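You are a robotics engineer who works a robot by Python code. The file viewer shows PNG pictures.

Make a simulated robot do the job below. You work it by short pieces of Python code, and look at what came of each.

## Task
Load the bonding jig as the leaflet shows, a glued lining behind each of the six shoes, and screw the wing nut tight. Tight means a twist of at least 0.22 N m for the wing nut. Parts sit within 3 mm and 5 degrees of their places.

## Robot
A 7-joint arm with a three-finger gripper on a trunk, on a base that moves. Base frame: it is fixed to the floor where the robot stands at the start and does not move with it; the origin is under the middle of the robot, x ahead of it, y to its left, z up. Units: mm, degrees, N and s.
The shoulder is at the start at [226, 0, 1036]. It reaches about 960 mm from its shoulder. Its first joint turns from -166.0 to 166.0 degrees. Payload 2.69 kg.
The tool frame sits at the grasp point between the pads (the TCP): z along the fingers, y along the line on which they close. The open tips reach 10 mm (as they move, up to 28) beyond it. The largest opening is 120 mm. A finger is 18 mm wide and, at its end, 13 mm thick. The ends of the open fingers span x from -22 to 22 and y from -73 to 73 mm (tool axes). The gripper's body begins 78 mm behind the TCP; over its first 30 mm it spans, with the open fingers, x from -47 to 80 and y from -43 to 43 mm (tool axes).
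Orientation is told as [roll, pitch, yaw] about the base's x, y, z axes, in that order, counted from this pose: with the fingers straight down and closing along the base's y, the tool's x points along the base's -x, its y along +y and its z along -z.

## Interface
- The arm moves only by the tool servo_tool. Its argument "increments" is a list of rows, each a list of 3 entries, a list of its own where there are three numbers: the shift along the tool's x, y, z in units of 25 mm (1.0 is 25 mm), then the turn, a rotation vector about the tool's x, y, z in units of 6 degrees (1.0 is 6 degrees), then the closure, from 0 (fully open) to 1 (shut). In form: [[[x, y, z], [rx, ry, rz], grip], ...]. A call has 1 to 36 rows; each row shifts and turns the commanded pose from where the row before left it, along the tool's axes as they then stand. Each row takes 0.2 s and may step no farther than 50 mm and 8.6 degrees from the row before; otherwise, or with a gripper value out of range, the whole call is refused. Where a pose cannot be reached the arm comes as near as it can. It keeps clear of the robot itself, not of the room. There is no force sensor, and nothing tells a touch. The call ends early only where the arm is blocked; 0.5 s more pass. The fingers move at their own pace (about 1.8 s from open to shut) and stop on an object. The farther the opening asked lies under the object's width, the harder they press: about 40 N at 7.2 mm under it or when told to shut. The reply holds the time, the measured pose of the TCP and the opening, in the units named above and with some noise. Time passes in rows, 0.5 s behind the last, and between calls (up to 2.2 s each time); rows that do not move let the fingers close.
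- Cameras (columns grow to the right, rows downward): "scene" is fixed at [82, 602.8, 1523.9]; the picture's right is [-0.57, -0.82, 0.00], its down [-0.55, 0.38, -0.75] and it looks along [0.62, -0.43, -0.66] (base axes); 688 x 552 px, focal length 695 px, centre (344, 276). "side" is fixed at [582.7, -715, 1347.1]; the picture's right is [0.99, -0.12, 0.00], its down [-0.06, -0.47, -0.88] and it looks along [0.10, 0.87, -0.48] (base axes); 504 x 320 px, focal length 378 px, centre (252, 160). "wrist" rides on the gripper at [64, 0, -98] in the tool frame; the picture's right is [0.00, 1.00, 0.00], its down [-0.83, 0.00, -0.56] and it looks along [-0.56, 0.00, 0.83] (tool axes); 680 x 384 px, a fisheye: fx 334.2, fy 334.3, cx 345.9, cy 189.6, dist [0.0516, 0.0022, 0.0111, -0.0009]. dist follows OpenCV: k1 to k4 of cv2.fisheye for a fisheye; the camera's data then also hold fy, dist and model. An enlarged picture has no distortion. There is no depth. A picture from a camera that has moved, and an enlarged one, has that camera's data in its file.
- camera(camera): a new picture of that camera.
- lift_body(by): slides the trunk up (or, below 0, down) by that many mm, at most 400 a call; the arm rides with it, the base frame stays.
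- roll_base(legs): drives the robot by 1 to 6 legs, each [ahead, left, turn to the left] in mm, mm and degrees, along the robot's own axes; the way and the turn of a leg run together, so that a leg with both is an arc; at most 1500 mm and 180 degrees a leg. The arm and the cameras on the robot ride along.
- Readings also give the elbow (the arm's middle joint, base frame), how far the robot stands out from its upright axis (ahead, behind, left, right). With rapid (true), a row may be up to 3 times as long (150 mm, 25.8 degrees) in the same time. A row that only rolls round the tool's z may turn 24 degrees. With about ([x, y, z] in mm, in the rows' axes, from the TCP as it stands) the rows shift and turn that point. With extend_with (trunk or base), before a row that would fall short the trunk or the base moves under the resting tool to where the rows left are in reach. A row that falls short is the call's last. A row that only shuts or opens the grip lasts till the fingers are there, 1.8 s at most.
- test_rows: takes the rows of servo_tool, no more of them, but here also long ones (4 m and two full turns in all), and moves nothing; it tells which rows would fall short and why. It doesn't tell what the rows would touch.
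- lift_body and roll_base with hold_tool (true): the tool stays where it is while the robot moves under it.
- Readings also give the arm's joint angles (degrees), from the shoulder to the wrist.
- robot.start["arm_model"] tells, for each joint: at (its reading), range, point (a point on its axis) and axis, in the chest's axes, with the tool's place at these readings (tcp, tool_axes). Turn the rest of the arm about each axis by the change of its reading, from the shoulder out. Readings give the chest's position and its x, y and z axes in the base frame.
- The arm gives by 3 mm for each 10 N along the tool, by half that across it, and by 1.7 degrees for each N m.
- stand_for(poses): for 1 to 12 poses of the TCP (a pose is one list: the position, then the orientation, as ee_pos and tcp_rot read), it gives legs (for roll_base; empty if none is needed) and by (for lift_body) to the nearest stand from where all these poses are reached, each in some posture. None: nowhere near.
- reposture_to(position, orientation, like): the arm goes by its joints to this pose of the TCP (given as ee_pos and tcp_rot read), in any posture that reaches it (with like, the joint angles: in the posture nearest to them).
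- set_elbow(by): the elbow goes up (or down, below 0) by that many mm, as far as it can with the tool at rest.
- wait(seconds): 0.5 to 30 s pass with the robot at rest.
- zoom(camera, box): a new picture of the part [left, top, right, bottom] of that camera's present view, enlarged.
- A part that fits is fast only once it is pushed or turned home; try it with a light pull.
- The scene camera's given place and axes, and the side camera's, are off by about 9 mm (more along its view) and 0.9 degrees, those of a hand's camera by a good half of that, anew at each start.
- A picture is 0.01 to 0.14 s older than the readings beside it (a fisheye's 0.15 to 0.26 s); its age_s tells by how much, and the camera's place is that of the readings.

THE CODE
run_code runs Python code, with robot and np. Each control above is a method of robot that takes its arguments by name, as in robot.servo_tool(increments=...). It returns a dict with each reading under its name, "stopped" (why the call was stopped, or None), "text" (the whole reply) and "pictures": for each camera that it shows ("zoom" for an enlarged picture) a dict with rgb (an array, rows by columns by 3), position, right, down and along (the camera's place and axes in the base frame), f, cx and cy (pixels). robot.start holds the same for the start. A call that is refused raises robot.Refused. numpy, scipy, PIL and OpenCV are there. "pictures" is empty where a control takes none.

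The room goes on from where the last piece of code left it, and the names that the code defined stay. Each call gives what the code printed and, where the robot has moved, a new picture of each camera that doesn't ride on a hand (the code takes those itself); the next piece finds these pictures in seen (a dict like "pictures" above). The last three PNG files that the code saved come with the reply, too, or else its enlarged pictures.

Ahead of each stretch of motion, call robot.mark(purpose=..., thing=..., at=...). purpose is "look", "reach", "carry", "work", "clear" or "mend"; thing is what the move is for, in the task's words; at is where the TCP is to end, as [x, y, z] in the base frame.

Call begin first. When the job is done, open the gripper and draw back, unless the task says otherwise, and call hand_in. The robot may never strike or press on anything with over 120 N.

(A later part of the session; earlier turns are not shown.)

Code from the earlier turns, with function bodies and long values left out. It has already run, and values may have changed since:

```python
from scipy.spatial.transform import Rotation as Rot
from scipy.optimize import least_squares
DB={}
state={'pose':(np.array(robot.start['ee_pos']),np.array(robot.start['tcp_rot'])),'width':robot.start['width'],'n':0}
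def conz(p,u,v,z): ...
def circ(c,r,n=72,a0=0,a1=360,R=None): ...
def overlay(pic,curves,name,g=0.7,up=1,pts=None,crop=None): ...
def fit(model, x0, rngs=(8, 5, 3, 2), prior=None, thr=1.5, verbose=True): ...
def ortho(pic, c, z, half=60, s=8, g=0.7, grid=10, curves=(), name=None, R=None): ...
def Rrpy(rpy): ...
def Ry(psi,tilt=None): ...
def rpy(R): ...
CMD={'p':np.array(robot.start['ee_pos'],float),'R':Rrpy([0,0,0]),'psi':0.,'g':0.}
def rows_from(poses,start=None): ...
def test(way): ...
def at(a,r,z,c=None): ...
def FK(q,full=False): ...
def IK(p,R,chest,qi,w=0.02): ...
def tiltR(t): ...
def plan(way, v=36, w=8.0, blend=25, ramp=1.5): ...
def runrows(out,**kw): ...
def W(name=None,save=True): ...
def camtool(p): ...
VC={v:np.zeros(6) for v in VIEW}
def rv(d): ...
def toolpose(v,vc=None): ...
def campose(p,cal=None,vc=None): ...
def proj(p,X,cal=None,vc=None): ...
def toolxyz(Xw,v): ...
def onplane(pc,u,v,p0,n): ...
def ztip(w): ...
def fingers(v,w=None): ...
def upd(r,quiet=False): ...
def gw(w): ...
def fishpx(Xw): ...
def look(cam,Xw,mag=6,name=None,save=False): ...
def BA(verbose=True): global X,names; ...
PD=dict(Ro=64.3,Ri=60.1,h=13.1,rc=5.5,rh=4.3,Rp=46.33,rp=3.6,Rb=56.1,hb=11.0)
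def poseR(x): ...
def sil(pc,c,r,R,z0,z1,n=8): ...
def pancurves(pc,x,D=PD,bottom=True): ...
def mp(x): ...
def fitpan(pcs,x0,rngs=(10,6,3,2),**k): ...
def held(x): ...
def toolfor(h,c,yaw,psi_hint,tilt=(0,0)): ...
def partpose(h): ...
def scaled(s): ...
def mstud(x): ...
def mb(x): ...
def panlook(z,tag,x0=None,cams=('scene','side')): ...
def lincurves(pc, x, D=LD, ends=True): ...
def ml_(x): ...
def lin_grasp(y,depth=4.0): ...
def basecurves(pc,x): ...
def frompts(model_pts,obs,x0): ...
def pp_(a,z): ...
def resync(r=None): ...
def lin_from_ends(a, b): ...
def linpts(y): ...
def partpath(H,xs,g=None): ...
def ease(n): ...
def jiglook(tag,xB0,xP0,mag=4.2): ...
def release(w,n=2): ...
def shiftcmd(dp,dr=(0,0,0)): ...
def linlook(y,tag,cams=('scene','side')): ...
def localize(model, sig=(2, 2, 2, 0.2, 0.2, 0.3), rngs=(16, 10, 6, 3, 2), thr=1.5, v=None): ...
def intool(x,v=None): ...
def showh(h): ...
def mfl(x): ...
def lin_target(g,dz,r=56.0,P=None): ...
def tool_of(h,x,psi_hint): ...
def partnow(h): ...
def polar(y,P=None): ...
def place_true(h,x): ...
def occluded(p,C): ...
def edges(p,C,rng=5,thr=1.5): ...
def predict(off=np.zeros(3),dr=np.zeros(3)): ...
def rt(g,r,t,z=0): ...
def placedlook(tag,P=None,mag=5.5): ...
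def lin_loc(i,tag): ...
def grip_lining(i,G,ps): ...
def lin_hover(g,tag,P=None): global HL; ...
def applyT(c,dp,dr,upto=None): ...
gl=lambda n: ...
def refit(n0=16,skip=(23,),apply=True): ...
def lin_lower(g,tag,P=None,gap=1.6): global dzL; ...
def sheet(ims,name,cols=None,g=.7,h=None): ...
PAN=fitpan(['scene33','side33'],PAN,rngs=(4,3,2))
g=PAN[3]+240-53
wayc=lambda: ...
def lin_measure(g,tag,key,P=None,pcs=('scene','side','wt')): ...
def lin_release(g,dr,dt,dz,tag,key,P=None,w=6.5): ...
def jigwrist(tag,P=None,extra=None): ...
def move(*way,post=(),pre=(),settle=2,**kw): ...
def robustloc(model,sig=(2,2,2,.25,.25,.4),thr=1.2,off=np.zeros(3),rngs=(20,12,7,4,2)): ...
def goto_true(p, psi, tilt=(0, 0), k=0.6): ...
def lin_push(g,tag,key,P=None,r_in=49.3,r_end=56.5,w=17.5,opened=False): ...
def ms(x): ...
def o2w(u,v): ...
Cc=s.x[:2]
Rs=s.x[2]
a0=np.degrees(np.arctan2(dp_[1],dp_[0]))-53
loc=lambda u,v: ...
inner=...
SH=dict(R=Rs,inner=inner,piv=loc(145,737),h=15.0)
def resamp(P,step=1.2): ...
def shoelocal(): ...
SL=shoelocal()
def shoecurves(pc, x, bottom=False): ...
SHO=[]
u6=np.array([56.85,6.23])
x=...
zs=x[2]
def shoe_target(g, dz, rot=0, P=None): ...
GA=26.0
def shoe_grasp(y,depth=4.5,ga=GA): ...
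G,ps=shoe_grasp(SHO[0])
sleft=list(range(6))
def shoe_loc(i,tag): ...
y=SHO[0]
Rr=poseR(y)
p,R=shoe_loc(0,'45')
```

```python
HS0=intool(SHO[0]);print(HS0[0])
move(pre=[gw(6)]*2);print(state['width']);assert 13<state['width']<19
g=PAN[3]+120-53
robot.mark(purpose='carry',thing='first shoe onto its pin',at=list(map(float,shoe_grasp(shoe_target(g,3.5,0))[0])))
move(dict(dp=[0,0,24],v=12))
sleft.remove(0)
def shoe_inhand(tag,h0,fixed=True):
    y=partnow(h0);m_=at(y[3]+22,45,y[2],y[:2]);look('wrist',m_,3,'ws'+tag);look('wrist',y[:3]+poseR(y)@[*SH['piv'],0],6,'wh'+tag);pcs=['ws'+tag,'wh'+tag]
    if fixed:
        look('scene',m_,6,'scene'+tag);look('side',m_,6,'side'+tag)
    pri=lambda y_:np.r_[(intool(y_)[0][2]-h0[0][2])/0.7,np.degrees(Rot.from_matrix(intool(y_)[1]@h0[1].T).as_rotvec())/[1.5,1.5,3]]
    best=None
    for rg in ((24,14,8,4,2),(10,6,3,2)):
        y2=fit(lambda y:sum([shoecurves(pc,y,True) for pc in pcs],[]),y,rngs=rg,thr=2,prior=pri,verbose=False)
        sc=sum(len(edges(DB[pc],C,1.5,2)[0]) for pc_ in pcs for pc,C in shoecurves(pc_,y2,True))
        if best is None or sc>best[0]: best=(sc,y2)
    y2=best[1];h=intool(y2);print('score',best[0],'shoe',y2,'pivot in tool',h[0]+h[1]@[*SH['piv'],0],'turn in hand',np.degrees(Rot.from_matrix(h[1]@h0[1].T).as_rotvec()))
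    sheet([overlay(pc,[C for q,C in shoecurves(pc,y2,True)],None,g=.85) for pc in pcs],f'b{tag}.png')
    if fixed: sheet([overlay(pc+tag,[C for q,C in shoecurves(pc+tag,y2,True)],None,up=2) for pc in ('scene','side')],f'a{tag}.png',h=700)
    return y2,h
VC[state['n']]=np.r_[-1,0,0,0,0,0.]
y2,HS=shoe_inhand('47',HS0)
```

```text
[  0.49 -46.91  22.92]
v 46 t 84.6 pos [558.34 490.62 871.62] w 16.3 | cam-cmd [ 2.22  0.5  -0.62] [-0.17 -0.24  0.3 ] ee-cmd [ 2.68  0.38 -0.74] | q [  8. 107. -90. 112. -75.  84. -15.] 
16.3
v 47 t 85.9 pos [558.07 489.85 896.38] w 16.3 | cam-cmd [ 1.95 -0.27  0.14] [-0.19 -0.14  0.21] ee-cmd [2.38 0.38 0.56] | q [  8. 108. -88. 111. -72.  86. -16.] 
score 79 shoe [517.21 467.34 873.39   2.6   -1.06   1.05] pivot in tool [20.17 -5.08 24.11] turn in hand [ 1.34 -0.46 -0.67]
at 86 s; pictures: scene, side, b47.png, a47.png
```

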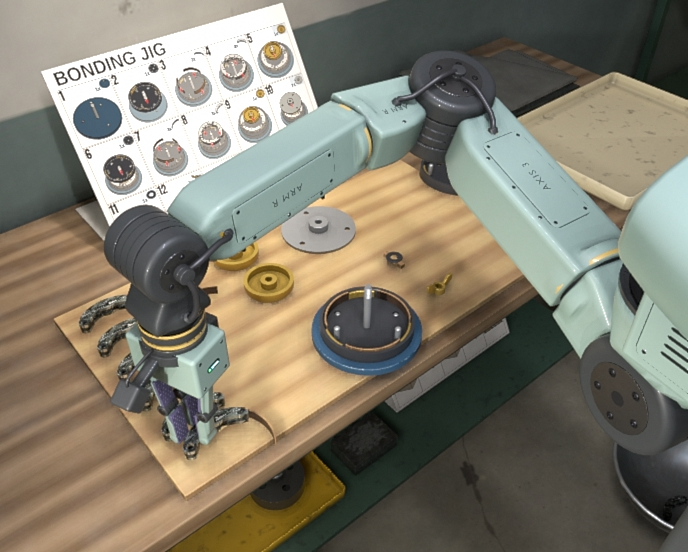

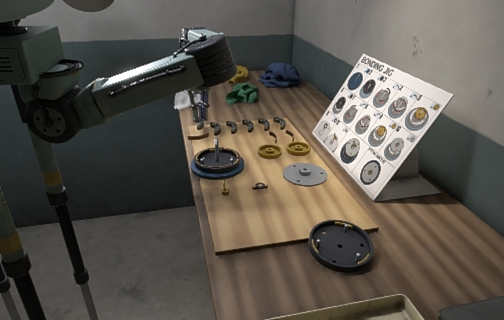

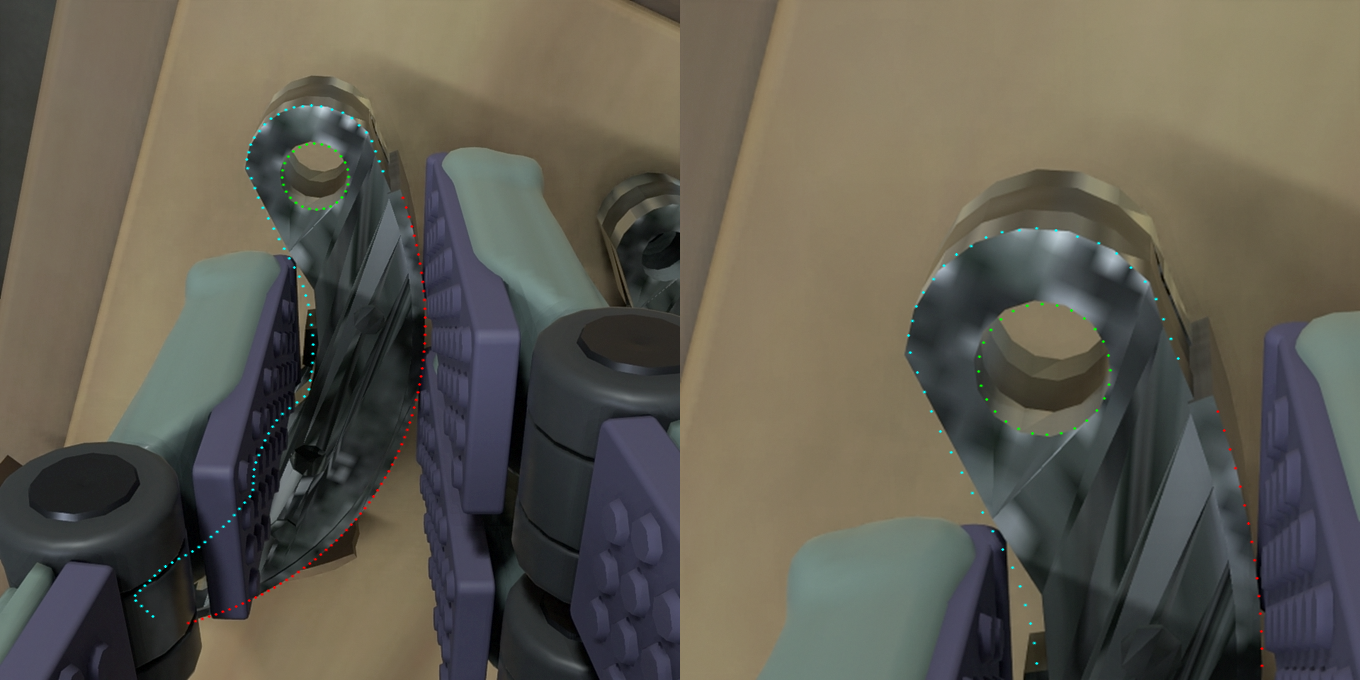

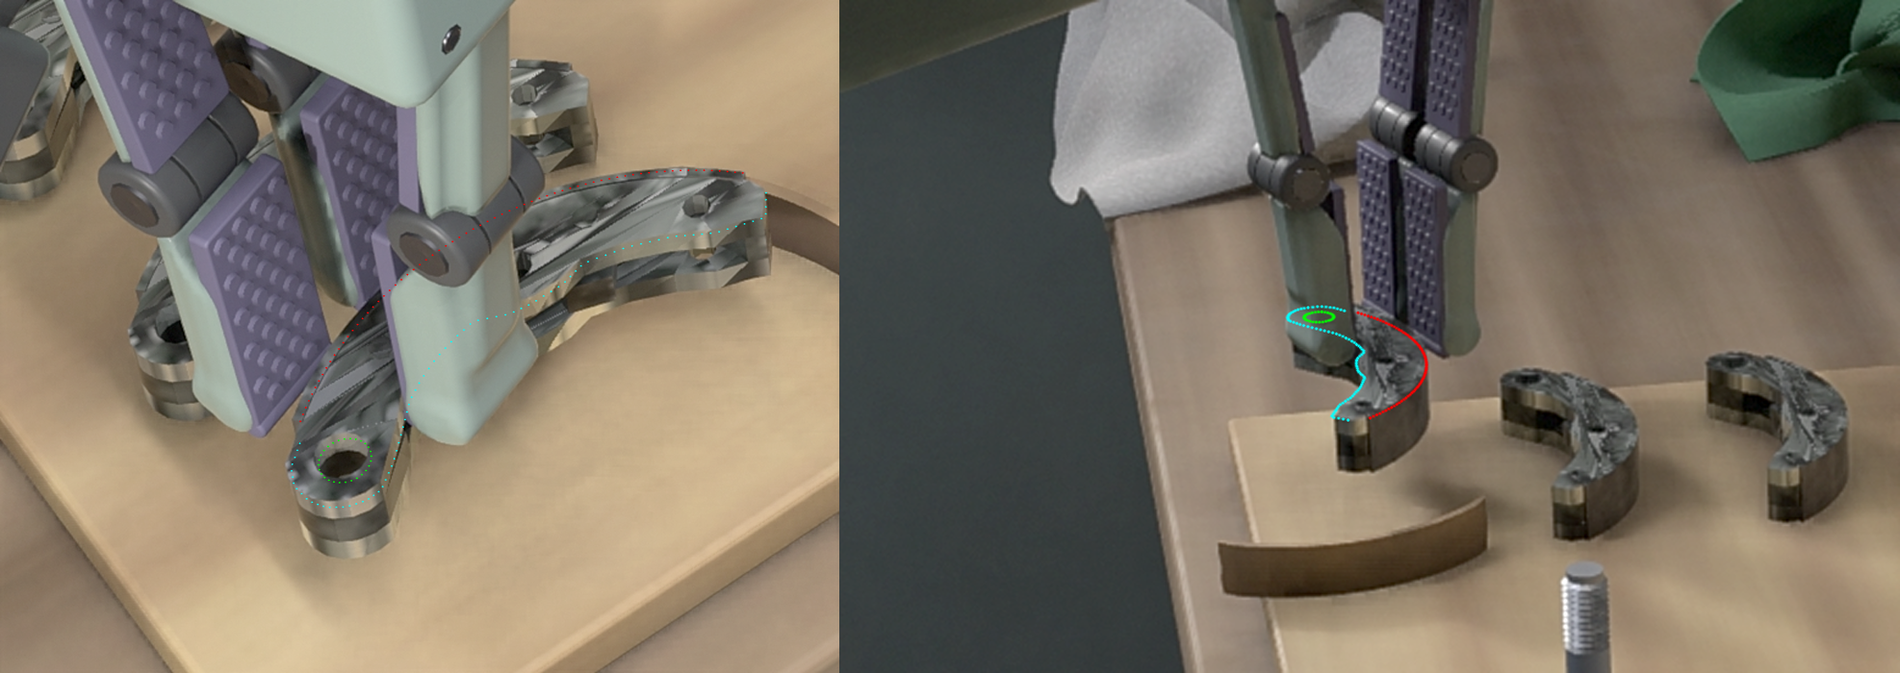

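```python
def sidecurves(pc,x):
    # bottom edge of the eye and of the inner face where they face the camera
    R=poseR(x);c=np.array(x[:3]);o=campose(DB[pc])[0];P=np.vstack(resamp(SH['inner'][15:],1.0));t=np.gradient(P,axis=0);n=np.c_[-t[:,1],t[:,0],0*t[:,0]]@R.T
    Q=c+np.c_[P,np.full(len(P),-SH['h'])]@R.T;v=((o-Q)*n).sum(1)/np.linalg.norm(o-Q,axis=1)/np.linalg.norm(n,axis=1)>0.12
    return [(pc,Q[v])] if v.sum()>4 else []
yf=fit(lambda y:sum([shoecurves(pc,y,True) for pc in ('scene47','side47')],[]),y2,rngs=(6,3,2),thr=2)
h=intool(yf);print('turn in hand',np.degrees(Rot.from_matrix(h[1]@HS0[1].T).as_rotvec()),h[0]+h[1]@[*SH['piv'],0])
y0=fit(lambda y:sum([shoecurves(pc,y,True) for pc in ('sc_sh12','sd_lin123')],[]),SHO[0],rngs=(4,3,2),thr=2)
print(rpy(toolpose(state['n'])[1]),CMD['tilt'])
```

```text
fit n 90 med 0.31 [517.42 466.99 874.01   2.41  -1.43   1.62]
turn in hand [ 2.01 -0.52 -0.48] [19.63 -5.01 23.99]
fit n 216 med 0.34 [515.54 468.64 849.44   1.94  -0.23   0.48]
[  0.03  -0.16 -61.85] [0.05 0.04]
at 86 s; pictures: none, as the robot has not moved
```

```python
def pivot_of(y): return np.array(y[:3])+poseR(y)@[*SH['piv'],0]
def shoe_report(y,g,P=None):
    P=PAN if P is None else P
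    R=poseR(y);pin=at(g+53,PD['Rp'],P[2],P[:2]);eb=pivot_of(y)-R[:,2]*SH['h'];et=pivot_of(y)
    B=np.array([[*SH['piv'],-SH['h']],[54,0,-SH['h']],[33,-40,-SH['h']]])@R.T+y[:3]
    O=np.array([[SH['R']*np.cos(a),SH['R']*np.sin(a),0] for a in np.radians([38,0,-38])]+[[36.1,0,0]])@R.T+y[:3]
    print('eye-pin bottom',(eb-pin)[:2],'top',(et-pin)[:2],'swing in',np.round((g-y[3]+180)%360-180,2),'bottom above floor (eye,mid,end)',B[:,2]-P[2],'outer r',np.hypot(*(O[:,:2]-P[:2]).T),'tilt',y[4:6])
ROT=4.0
t=tool_of(HS,shoe_target(g,22.5,ROT),g+GA-90);print(t)
move(dict(dp=[4,-10,28],b=20),dict(t,p=t['p']+rt(g+26,40,0,20),b=30),dict(t,p=t['p']+[0,0,9],b=6),dict(t,v=6),check=True)
def shoe_at_jig(g,tag,h0,P=None):
    p,R=jigwrist(tag,P);y,h=shoe_inhand(tag,h0);shoe_report(y,g,P)
    yf=fit(lambda y_:sum([shoecurves(pc+tag,y_,True) for pc in ('scene','side')],[]),y,rngs=(6,3,2),thr=2,prior=lambda x:(x-y)/[2,2,2,2,2,2]);shoe_report(yf,g,P)
    PP=PAN if P is None else P
    sheet([overlay(pc+tag,[C for q,C in pancurves(pc+tag,PP)]+[circ(at(g+53,PD['Rp'],PP[2]+19.2,PP[:2]),1.9,16)],None) for pc in ('wp','wh')],f'c{tag}.png')
    return y,h,yf
y,HS,yf=shoe_at_jig(g,'48',HS)
```

```text
{'p': array([628.52, 260.18, 912.62]), 'psi': np.float64(-35.81391866801444), 'tilt': array([ 1.34, -0.62])}
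v 48 t 88.6 pos [629.47 259.49 912.79] w 16.3 | cam-cmd [ 0.95 -0.69  0.17] [0.16 0.14 0.07] ee-cmd [ 1.98 -0.28 -0.82] | q [ 47. 100. -77. 124. -74.  93. -66.] 
loc n 226 med 0.2 true-cam [ 0.24 -0.23 -0.2  -0.1   0.11 -0.18] true-cmd [ 1.19 -0.91 -0.02] [ 0.07  0.25 -0.11]
score 68 shoe [605.91 221.39 887.55  30.57  -2.61   2.56] pivot in tool [19.4  -5.44 27.41] turn in hand [ 3.53  0.41 -2.01]
eye-pin bottom [ 0.84 -2.22] top [ 1.54 -1.51] swing in 2.06 bottom above floor (eye,mid,end) [19.3  18.28 20.23] outer r [53.62 53.93 54.48 35.64] tilt [-2.61  2.56]
fit n 110 med 0.42 [604.11 222.34 884.69  28.79   0.78  -3.66]
eye-pin bottom [ 2.18 -0.48] top [ 1.18 -0.69] swing in 3.85 bottom above floor (eye,mid,end) [19.78 22.12 21.55] outer r [53.88 52.84 52.51 34.55] tilt [ 0.78 -3.66]
at 89 s; pictures: scene, side, b48.png, a48.png, c48.png
```

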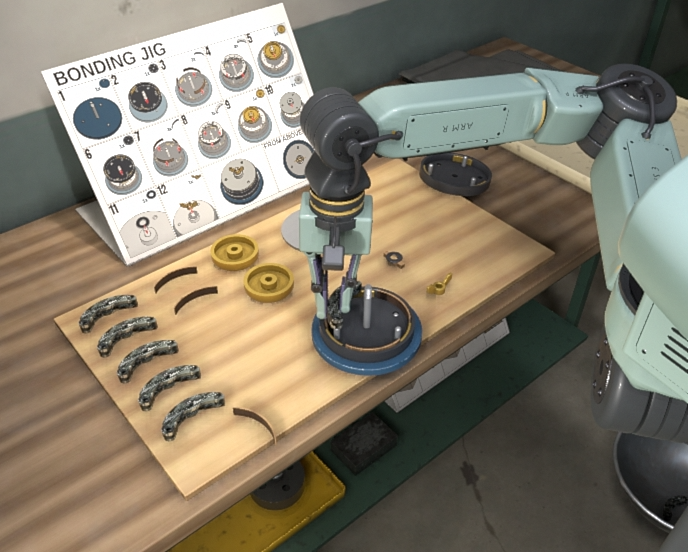

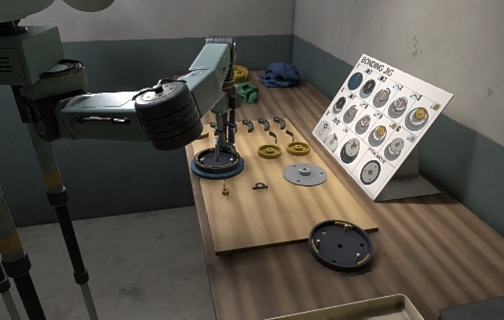

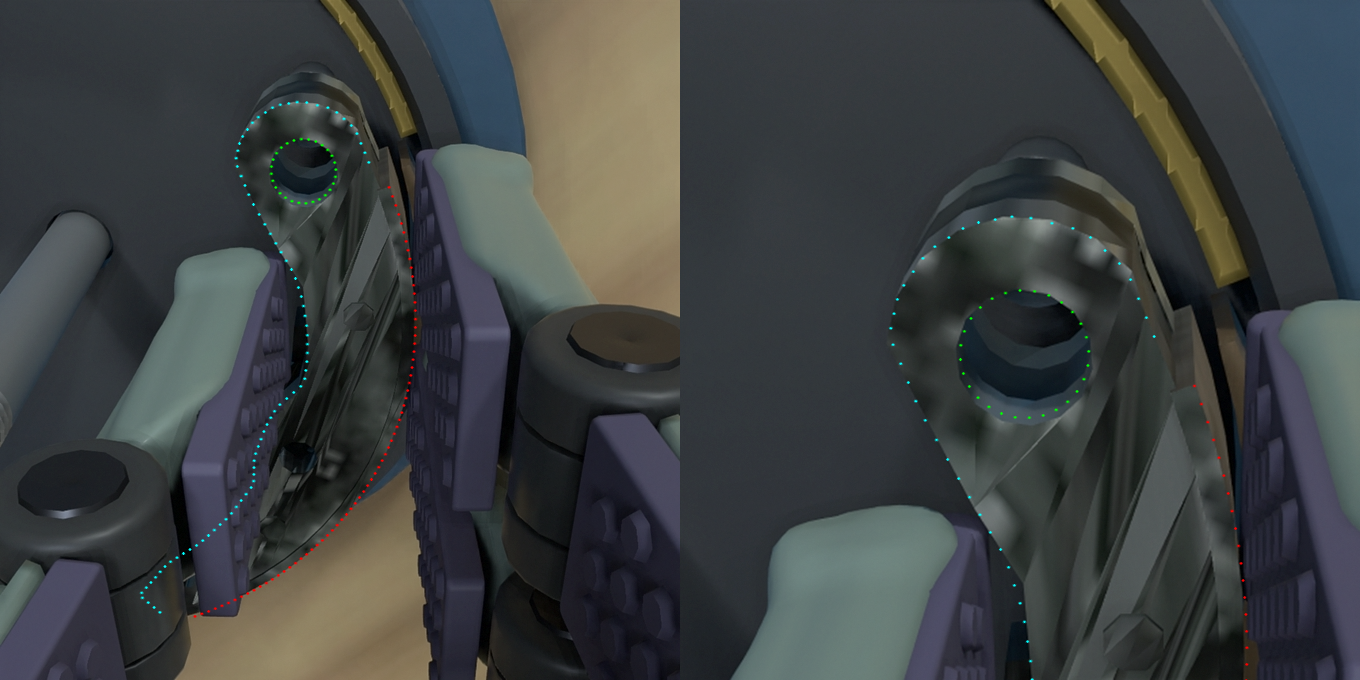

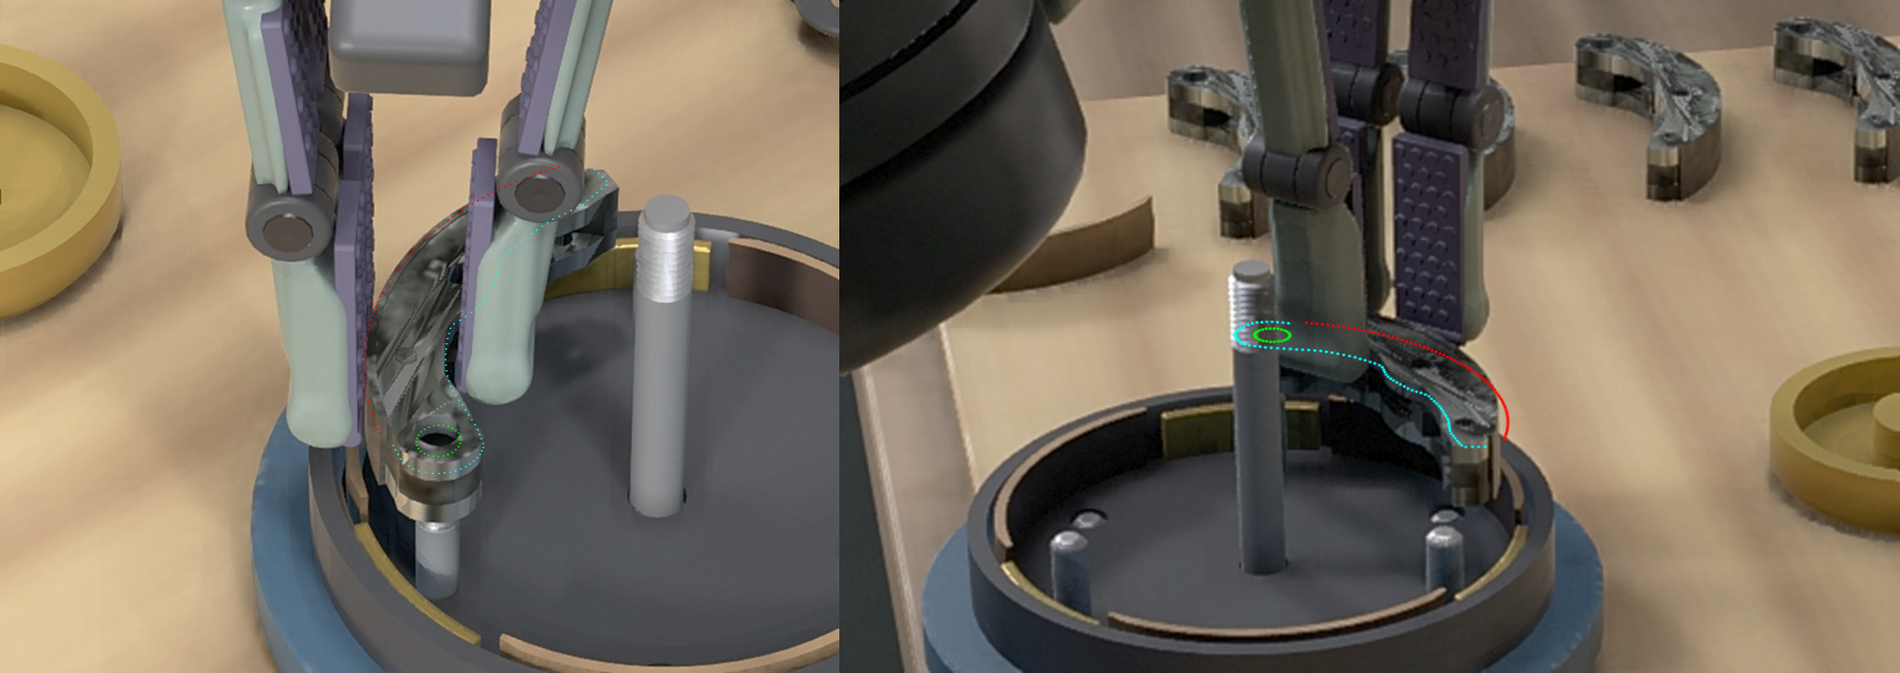

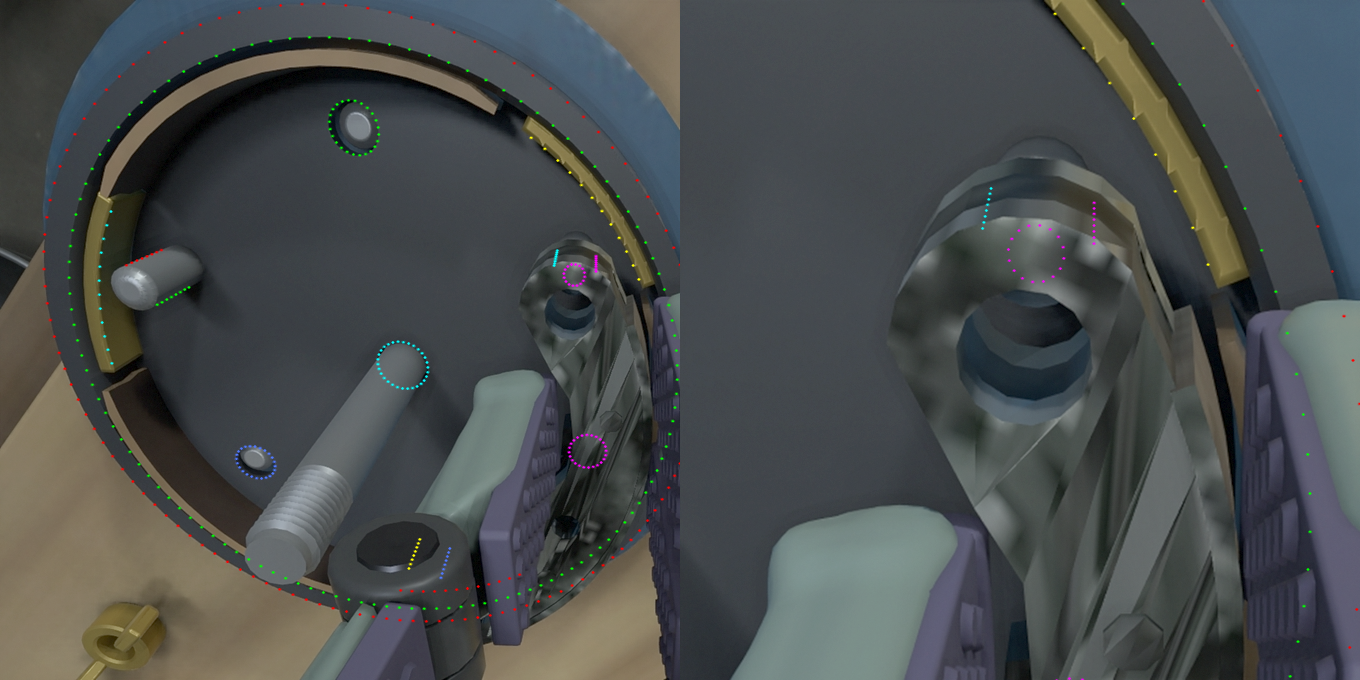

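```python
def dense():
    z=lambda P:np.c_[P,np.zeros(len(P))]
    return [circ([0,0,0],SH['R'],110,-45.5,45.5),circ([*SH['piv'],0],4.0,40),z(np.vstack(resamp(SH['inner'][1:],0.8)))]
SL0=dense();y0=SHO[0];R_=poseR(y0);SL=[]
for C in SL0:
    Cw=y0[:3]+C@R_.T;t=np.gradient(C,axis=0);t/=np.linalg.norm(t,axis=1,keepdims=True);n=np.c_[-t[:,1],t[:,0],0*t[:,0]];offs=[[] for _ in C]
    for pc,rg in (('w44_0',5),('w44p',9),('w45_0',5)):
        i,q,nn,s_=edges(DB[pc],Cw,rg,2)
        for k,(u,v) in zip(i,q): offs[k].append((R_.T@(conz(pc,u,v,y0[2])-y0[:3])-C[k])@n[k])
    o=np.array([np.median(a) if len(a) else np.nan for a in offs]);ok=~np.isnan(o);print(ok.mean(),np.nanstd(o),np.nanmean(o))
    from scipy.ndimage import median_filter
    of=median_filter(np.interp(np.arange(len(o)),np.where(ok)[0],o[ok]),3,mode='nearest');far=np.array([np.min(abs(np.where(ok)[0]-k)) for k in range(len(o))])>3;of[far]=0
    SL.append(C+n*of[:,None])
GP=np.array([46.2*np.cos(np.radians(GA)),46.2*np.sin(np.radians(GA)),-2.2])
def shoe_inhand(tag,h0,sp=(.4,.4,.25),sr=(1.,1.,1.5),retake=True):
    y=partnow(h0);m_=at(y[3]+15,45,y[2],y[:2]);pcs=['ws'+tag,'wh'+tag,'scene'+tag,'side'+tag]
    if retake: look('wrist',m_,3,'ws'+tag);look('wrist',pivot_of(y),6,'wh'+tag);look('scene',m_,6,'scene'+tag);look('side',m_,6,'side'+tag)
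    v=DB[pcs[0]]['view']
    def pri(y_):
        h=intool(y_,v);return np.r_[(h[0]+h[1]@GP-h0[0]-h0[1]@GP)/sp,np.degrees(Rot.from_matrix(h[1]@h0[1].T).as_rotvec())/sr]
    mdl=lambda y:sum([shoecurves(pc,y,True) for pc in pcs],[]);best=None
    for rg in ((20,12,7,4,2),(10,6,3,2),(5,3,2)):
        y2=fit(mdl,y,rngs=rg,thr=2,prior=pri,verbose=False)
        sc=sum(len(edges(DB[pc],C,1.5,2)[0]) for pc,C in mdl(y2))
        if best is None or sc>best[0]: best=(sc,y2)
    y2=best[1];h=intool(y2,v);print('score',best[0],'pivot in tool',h[0]+h[1]@[*SH['piv'],0],'grip pt',h[0]+h[1]@GP,'turn in hand',np.degrees(Rot.from_matrix(h[1]@h0[1].T).as_rotvec()))
    sheet([overlay(pc,[C for q,C in shoecurves(pc,y2,True)],None,g=.85) for pc in pcs[:2]],f'b{tag}.png')
    sheet([overlay(pc,[C for q,C in shoecurves(pc,y2,True)],None,up=2) for pc in pcs[2:]],f'a{tag}.png',h=700)
    return y2,h
print(HS0[0]+HS0[1]@GP)
y,HS=shoe_inhand('48',(HS0[0]+[-.3,.7,0],HS0[1]),sp=(.7,.7,.3),sr=(1.5,1.5,1.5));shoe_report(y,g)
```

```text
0.9181818181818182 0.07755387968784291 -0.005610727129275008
1.0 0.0987847804350189 0.00908962773331035
0.59375 0.29081880260179127 -0.128362821154869
[ 0.32 -0.71 25.22]
score 321 pivot in tool [20.37 -5.21 23.69] grip pt [-0.39  0.35 25.93] turn in hand [ 0.07 -0.12 -0.89]
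eye-pin bottom [ 0.92 -0.5 ] top [ 0.86 -0.85] swing in 3.89 bottom above floor (eye,mid,end) [23.   22.71 21.69] outer r [53.63 52.54 52.26 34.22] tilt [ 1.3  -0.21]
at 89 s; pictures: b48.png, a48.png
```

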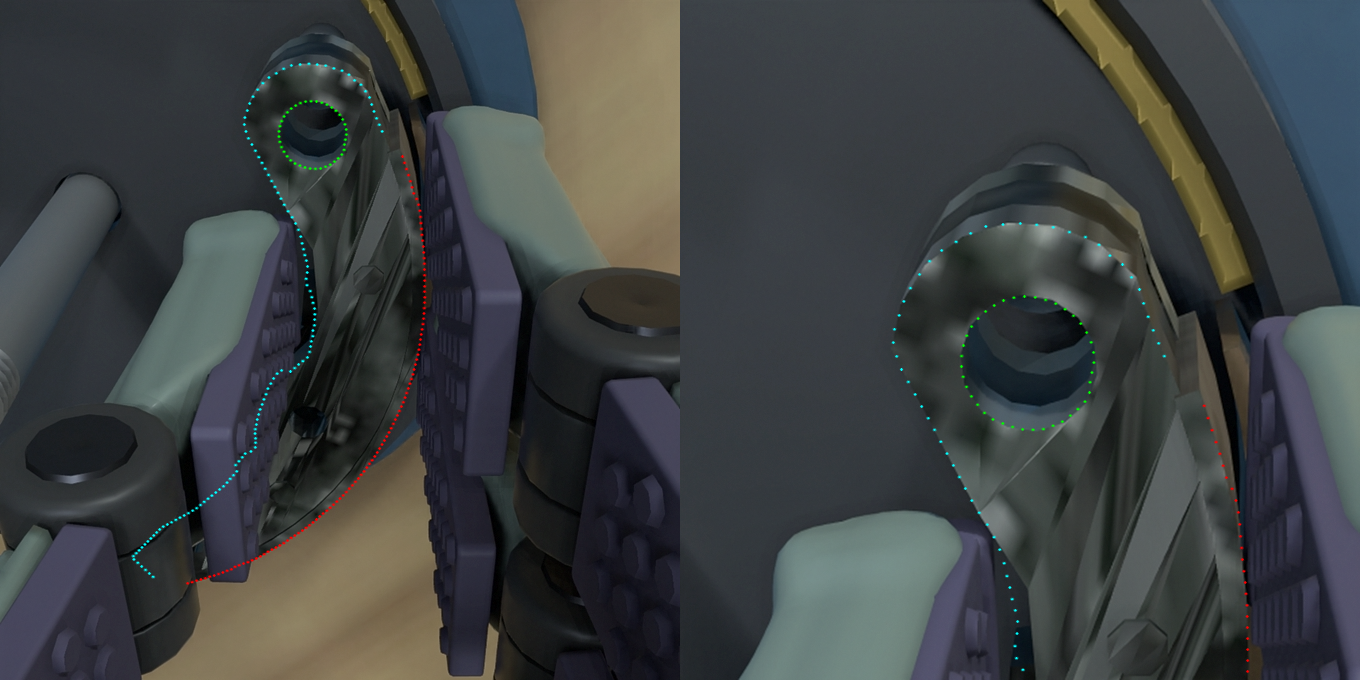

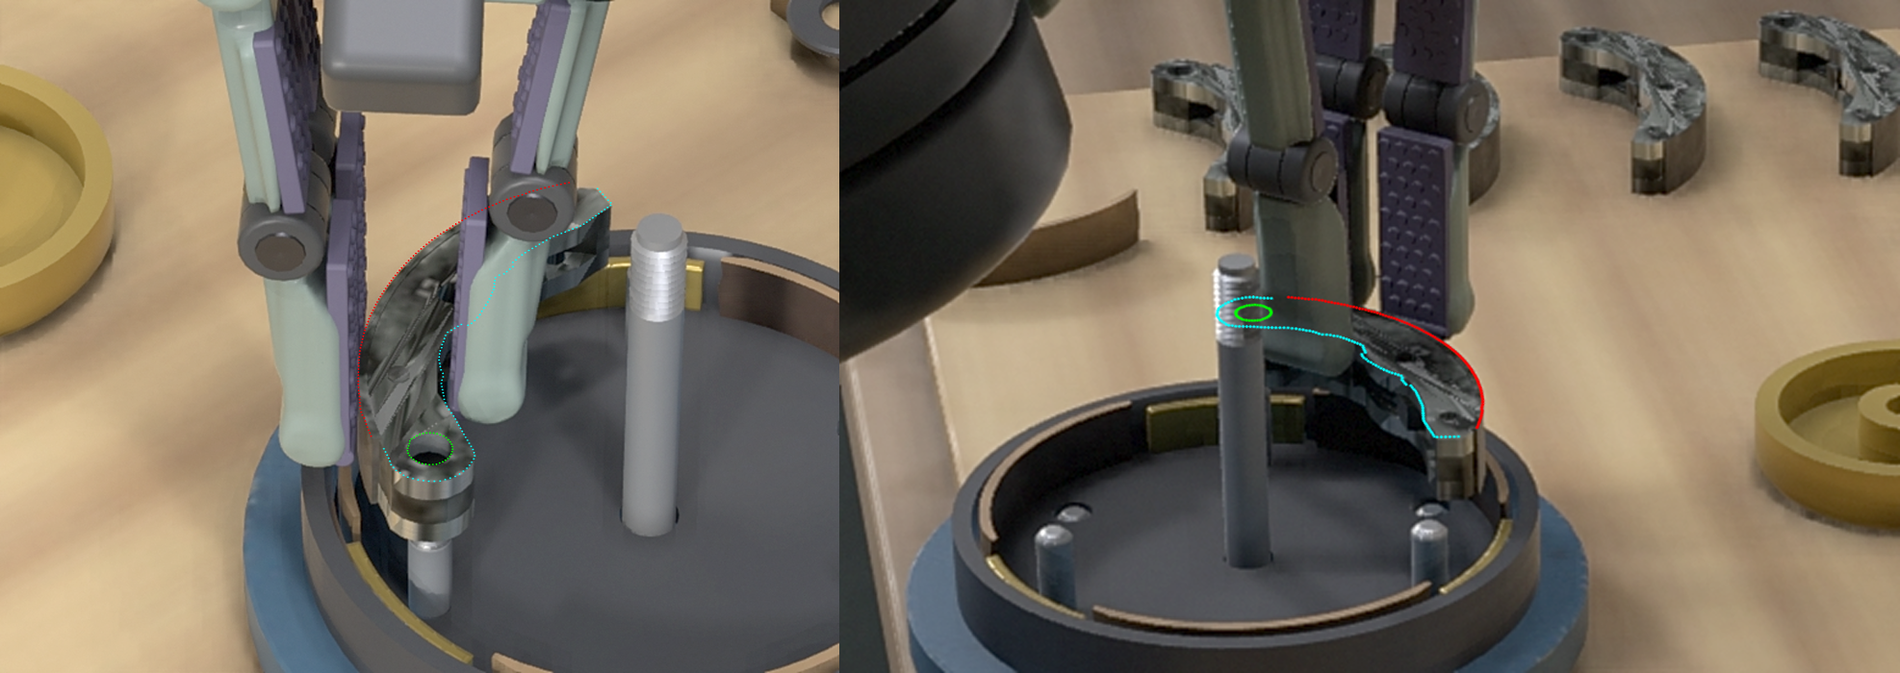

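```python
eye=SL[2][-34:-6]
def eyecurves(x):
    R=poseR(x);c=np.array(x[:3]);return [c+eye@R.T,c+(eye-[0,0,SH['h']])@R.T,c+SL[1]@R.T,c+(SL[1]-[0,0,SH['h']])@R.T]
y47=np.r_[0,0,0,0,0,0.]
p,R=toolpose(47);Q=R@HS[1];y47=np.r_[p+R@HS[0],least_squares(lambda y:np.degrees(Rot.from_matrix(poseR([0,0,0,*y])@Q.T).as_rotvec()),[2,0,0]).x]
ims=[overlay(pc,eyecurves(yy),None,g=.7,up=2,crop=[190,130,520,460]) for pc,yy in (('w44p',SHO[0]),('wh47',y47),('wh48',y))]
sheet(ims,'d48.png')
```

```text
at 89 s; pictures: d48.png
```

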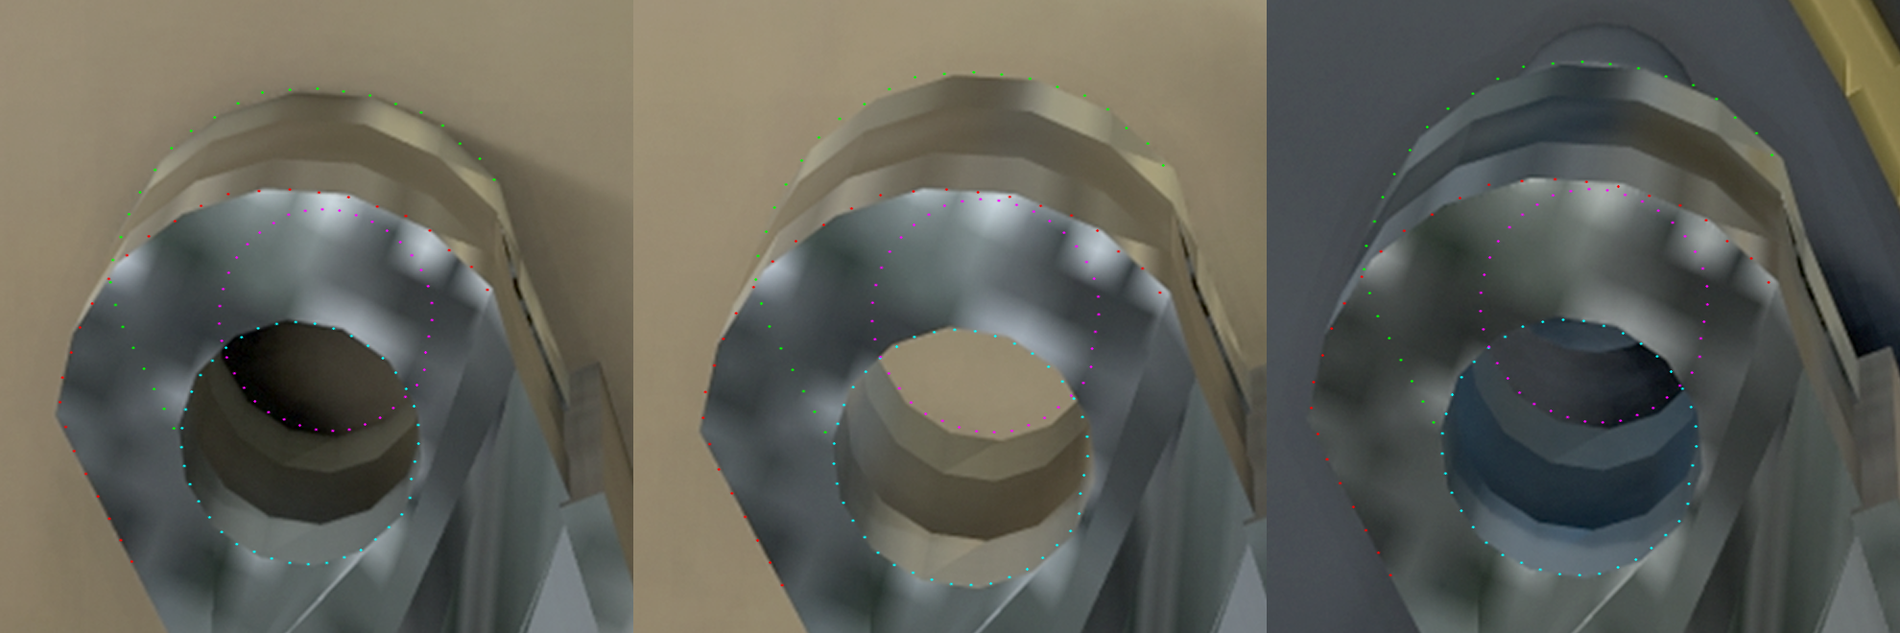

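```python
_shoecurves=shoecurves
def shoecurves(pc,x,bottom=False):
    L=_shoecurves(pc,x,bottom)
    if DB[pc]['cam']=='wrist' and pc.startswith('wh'):
        R=poseR(x);c=np.array(x[:3]);o=campose(DB[pc])[0]
        e=c+(eye-[0,0,15.1])@R.T;ctr=c+R@[*SH['piv'],-15.1];n=e-ctr;n/=np.linalg.norm(n,axis=1,keepdims=True);d=(o-ctr);d-=R[:,2]*(d@R[:,2]);d/=np.linalg.norm(d)
        k=n@d>0.55
        if k.sum()>3: L.append((pc,e[k]))
        a=np.degrees(np.arctan2(*(R.T@-d)[1::-1]));L.append((pc,circ(ctr,4.0,14,a-45,a+45,R=R)))
    return L
y,HS=shoe_inhand('48',HS,retake=False);shoe_report(y,g)
def shoe_move(g,dz,rot,P=None,k=0.8,**kw):
    t=tool_of(HS,shoe_target(g,dz,rot,P),CMD['psi']);return dict(goto_true(t['p'],t['psi'],t['tilt'],k=k),**kw)
def shoe_check(g,tag,P=None,**kw):
    global HS
    p,R=jigwrist(tag,P);y,HS=shoe_inhand(tag,HS,**kw);shoe_report(y,g,P);PP=PAN if P is None else P
    print('tips above floor',p[2]-ztip(state['width'])-PP[2]);return y
move(shoe_move(g,20.4,ROT),v=2)
y=shoe_check(g,'49')
```

```text
score 332 pivot in tool [20.35 -5.2  23.72] grip pt [-0.41  0.36 25.94] turn in hand [-0.1  -0.04  0.02]
eye-pin bottom [ 0.97 -0.48] top [ 0.88 -0.85] swing in 3.91 bottom above floor (eye,mid,end) [22.96 22.72 21.66] outer r [53.63 52.54 52.26 34.22] tilt [ 1.35 -0.3 ]
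v 49 t 89.8 pos [629.62 261.35 909.09] w 16.3 | cam-cmd [ 1.63 -0.03 -1.06] [0.24 0.01 0.22] ee-cmd [ 2.61 -0.18  0.06] | q [ 46. 101. -78. 123. -74.  94. -65.] 
loc n 247 med 0.15 true-cam [ 0.04 -0.14  1.38 -0.15  0.16 -0.22] true-cmd [ 1.67 -0.17  0.32] [ 0.08  0.17 -0.  ]
score 338 pivot in tool [20.36 -5.19 23.66] grip pt [-0.4   0.36 25.9 ] turn in hand [-0.03  0.1   0.03]
eye-pin bottom [0.71 0.59] top [0.71 0.57] swing in 3.94 bottom above floor (eye,mid,end) [20.8  20.74 20.66] outer r [54.89 53.1  51.86 34.8 ] tilt [0.1  0.03]
tips above floor 32.78289997875504
at 90 s; pictures: scene, side, a48.png, b49.png, a49.png
```

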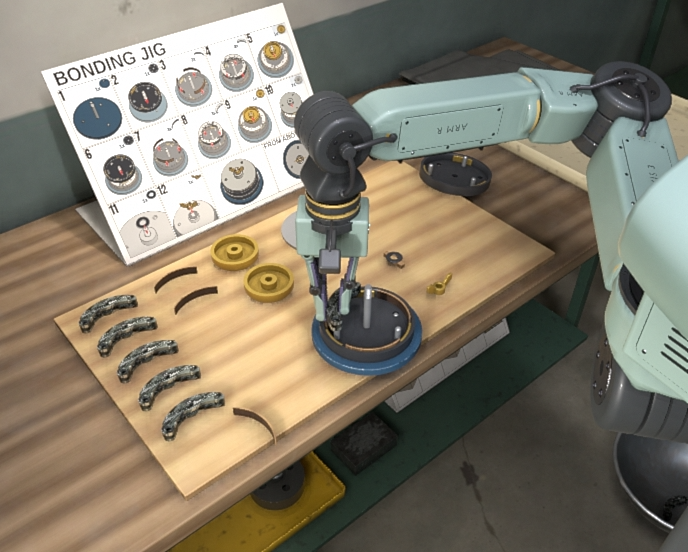

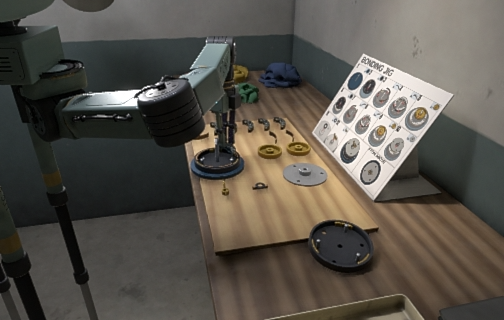

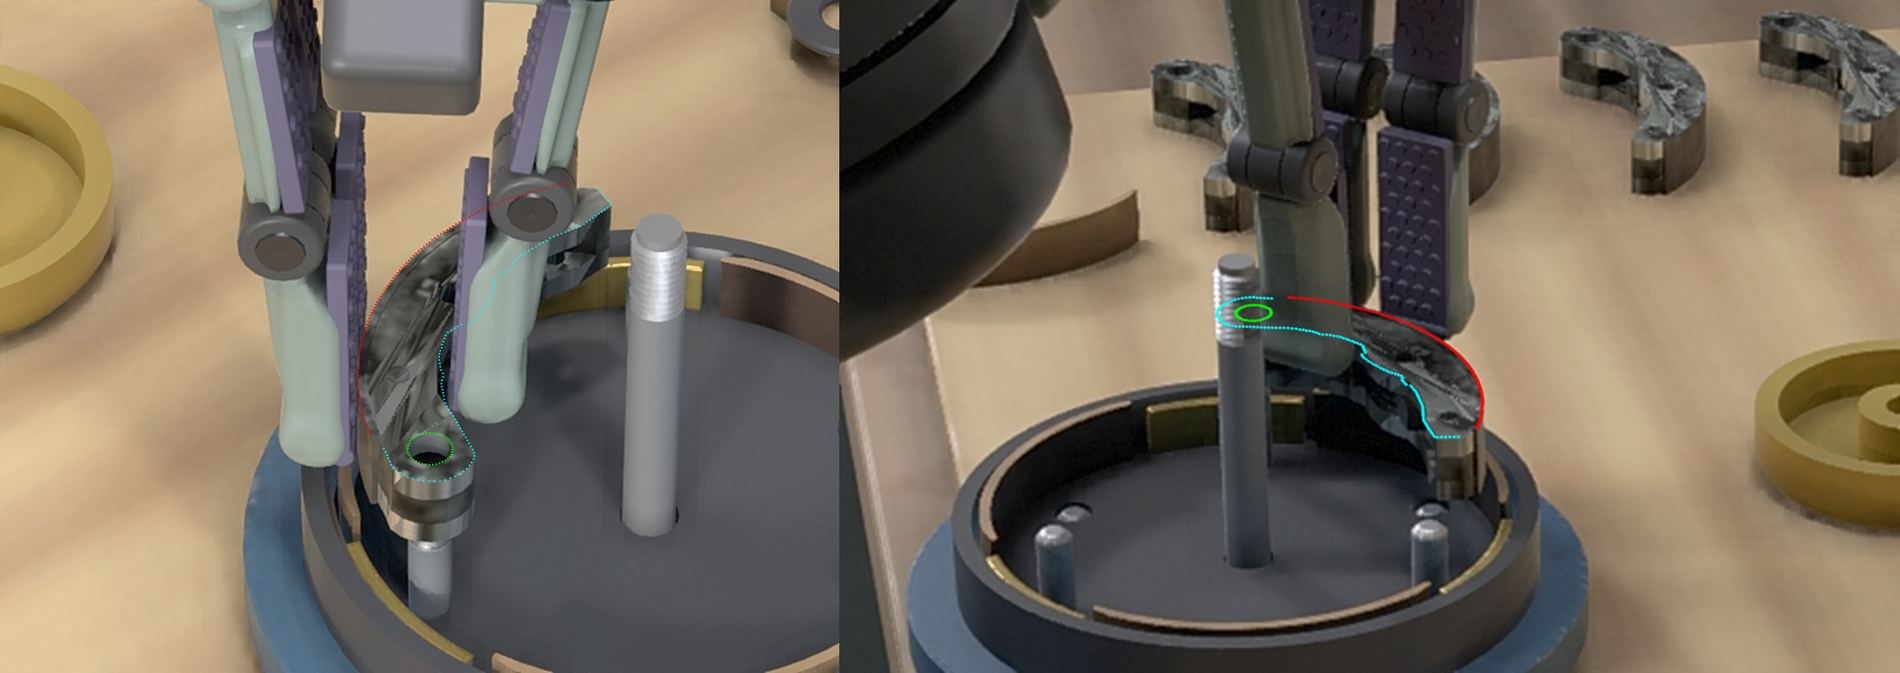

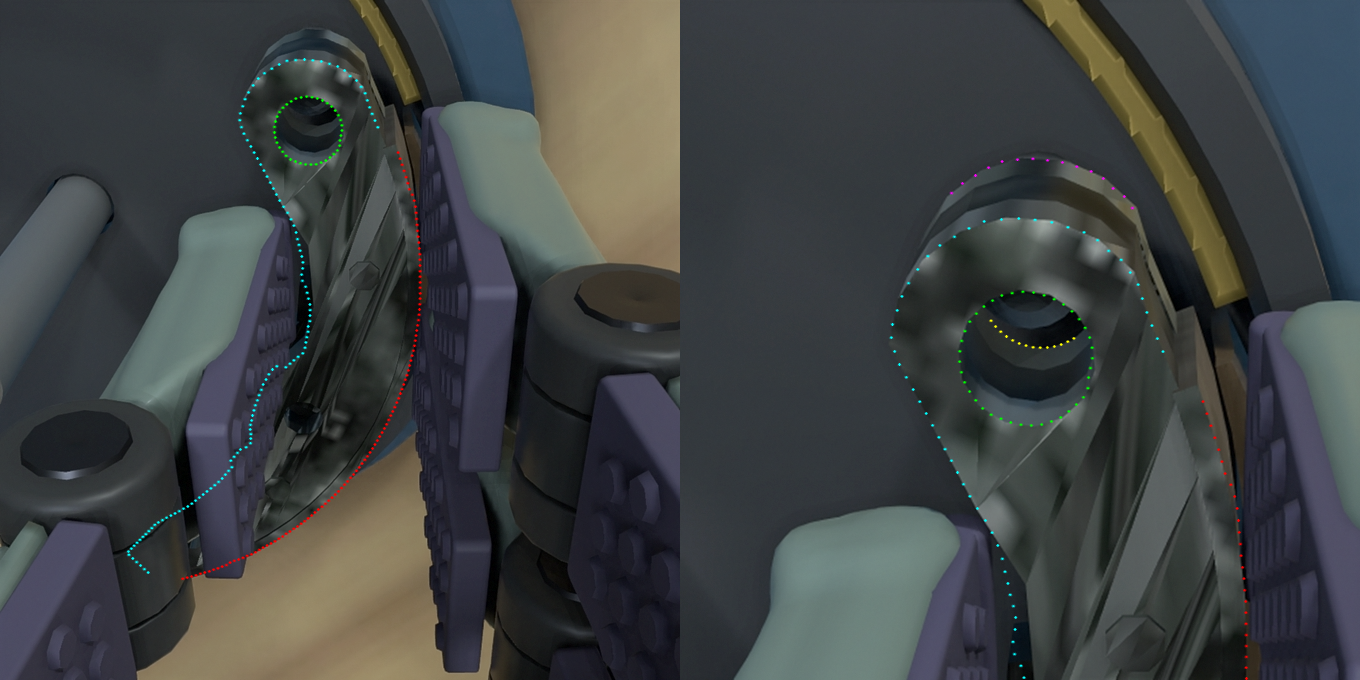

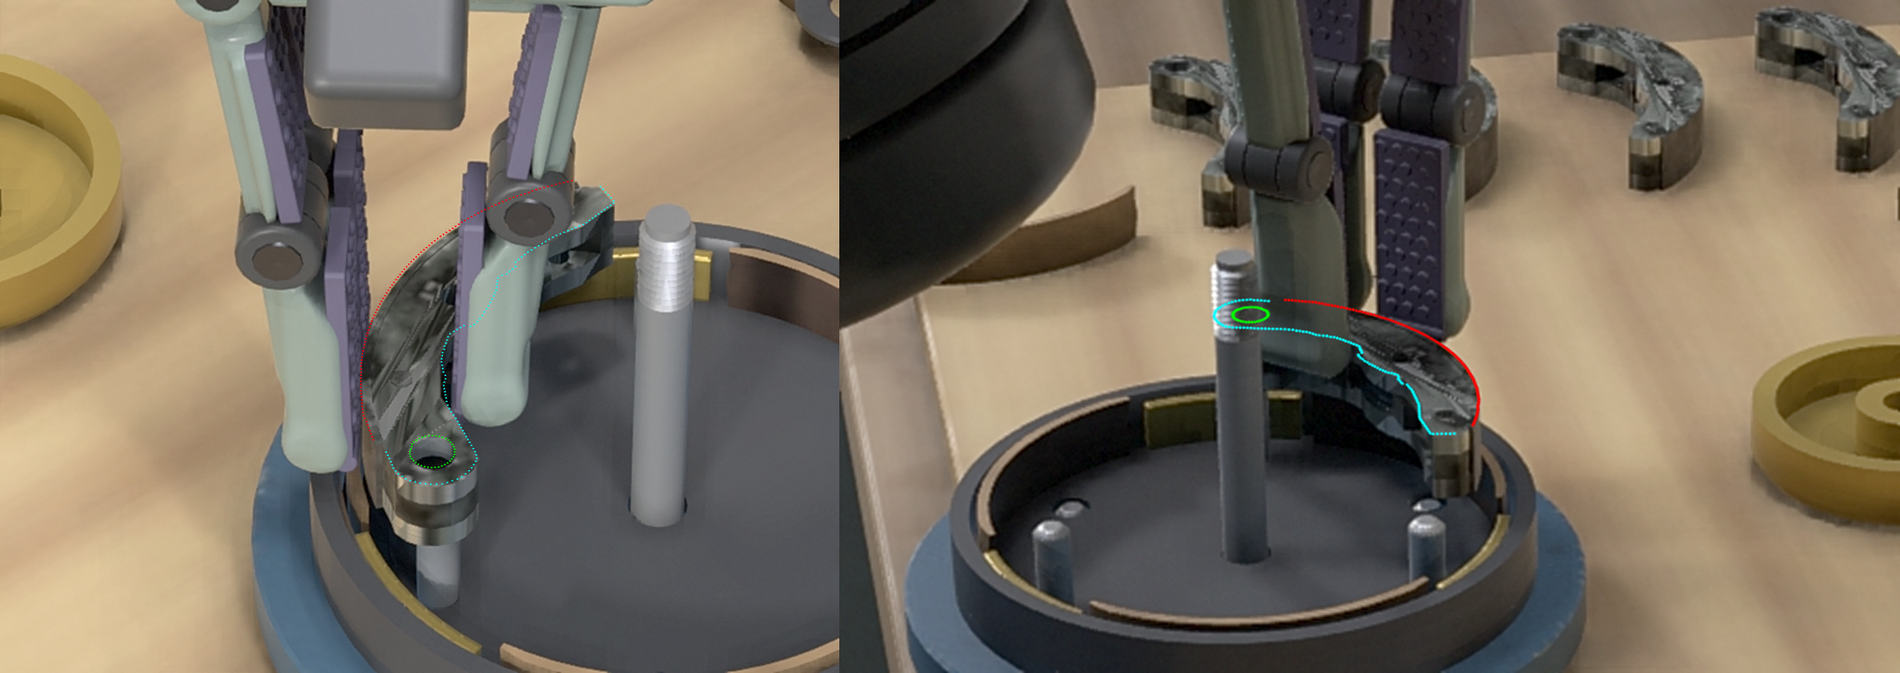

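```python
move(dict(dp=[-0.7,-0.55,-0.8],v=1.5,b=0.2),dict(dp=[0,0,-6],v=2.5))
y=shoe_check(g,'50')
```

```text
v 50 t 91.3 pos [629.69 261.14 903.11] w 16.3 | cam-cmd [ 2.4   0.31 -0.23] [0.18 0.02 0.19] ee-cmd [ 1.51  0.87 -0.04] | q [ 46. 101. -79. 124. -75.  93. -65.] 
loc n 242 med 0.16 true-cam [-1.14 -0.43  0.5  -0.08  0.07 -0.2 ] true-cmd [ 1.26 -0.11  0.27] [ 0.1   0.09 -0.01]
score 302 pivot in tool [20.44 -5.18 23.41] grip pt [-0.33  0.33 25.63] turn in hand [-0.1  -0.07  0.13]
eye-pin bottom [-0.37  0.18] top [-0.42  0.14] swing in 4.08 bottom above floor (eye,mid,end) [14.17 14.23 14.11] outer r [54.07 51.81 50.69 33.52] tilt [ 0.16 -0.17]
tips above floor 25.933548861519625
at 91 s; pictures: scene, side, b50.png, a50.png
```

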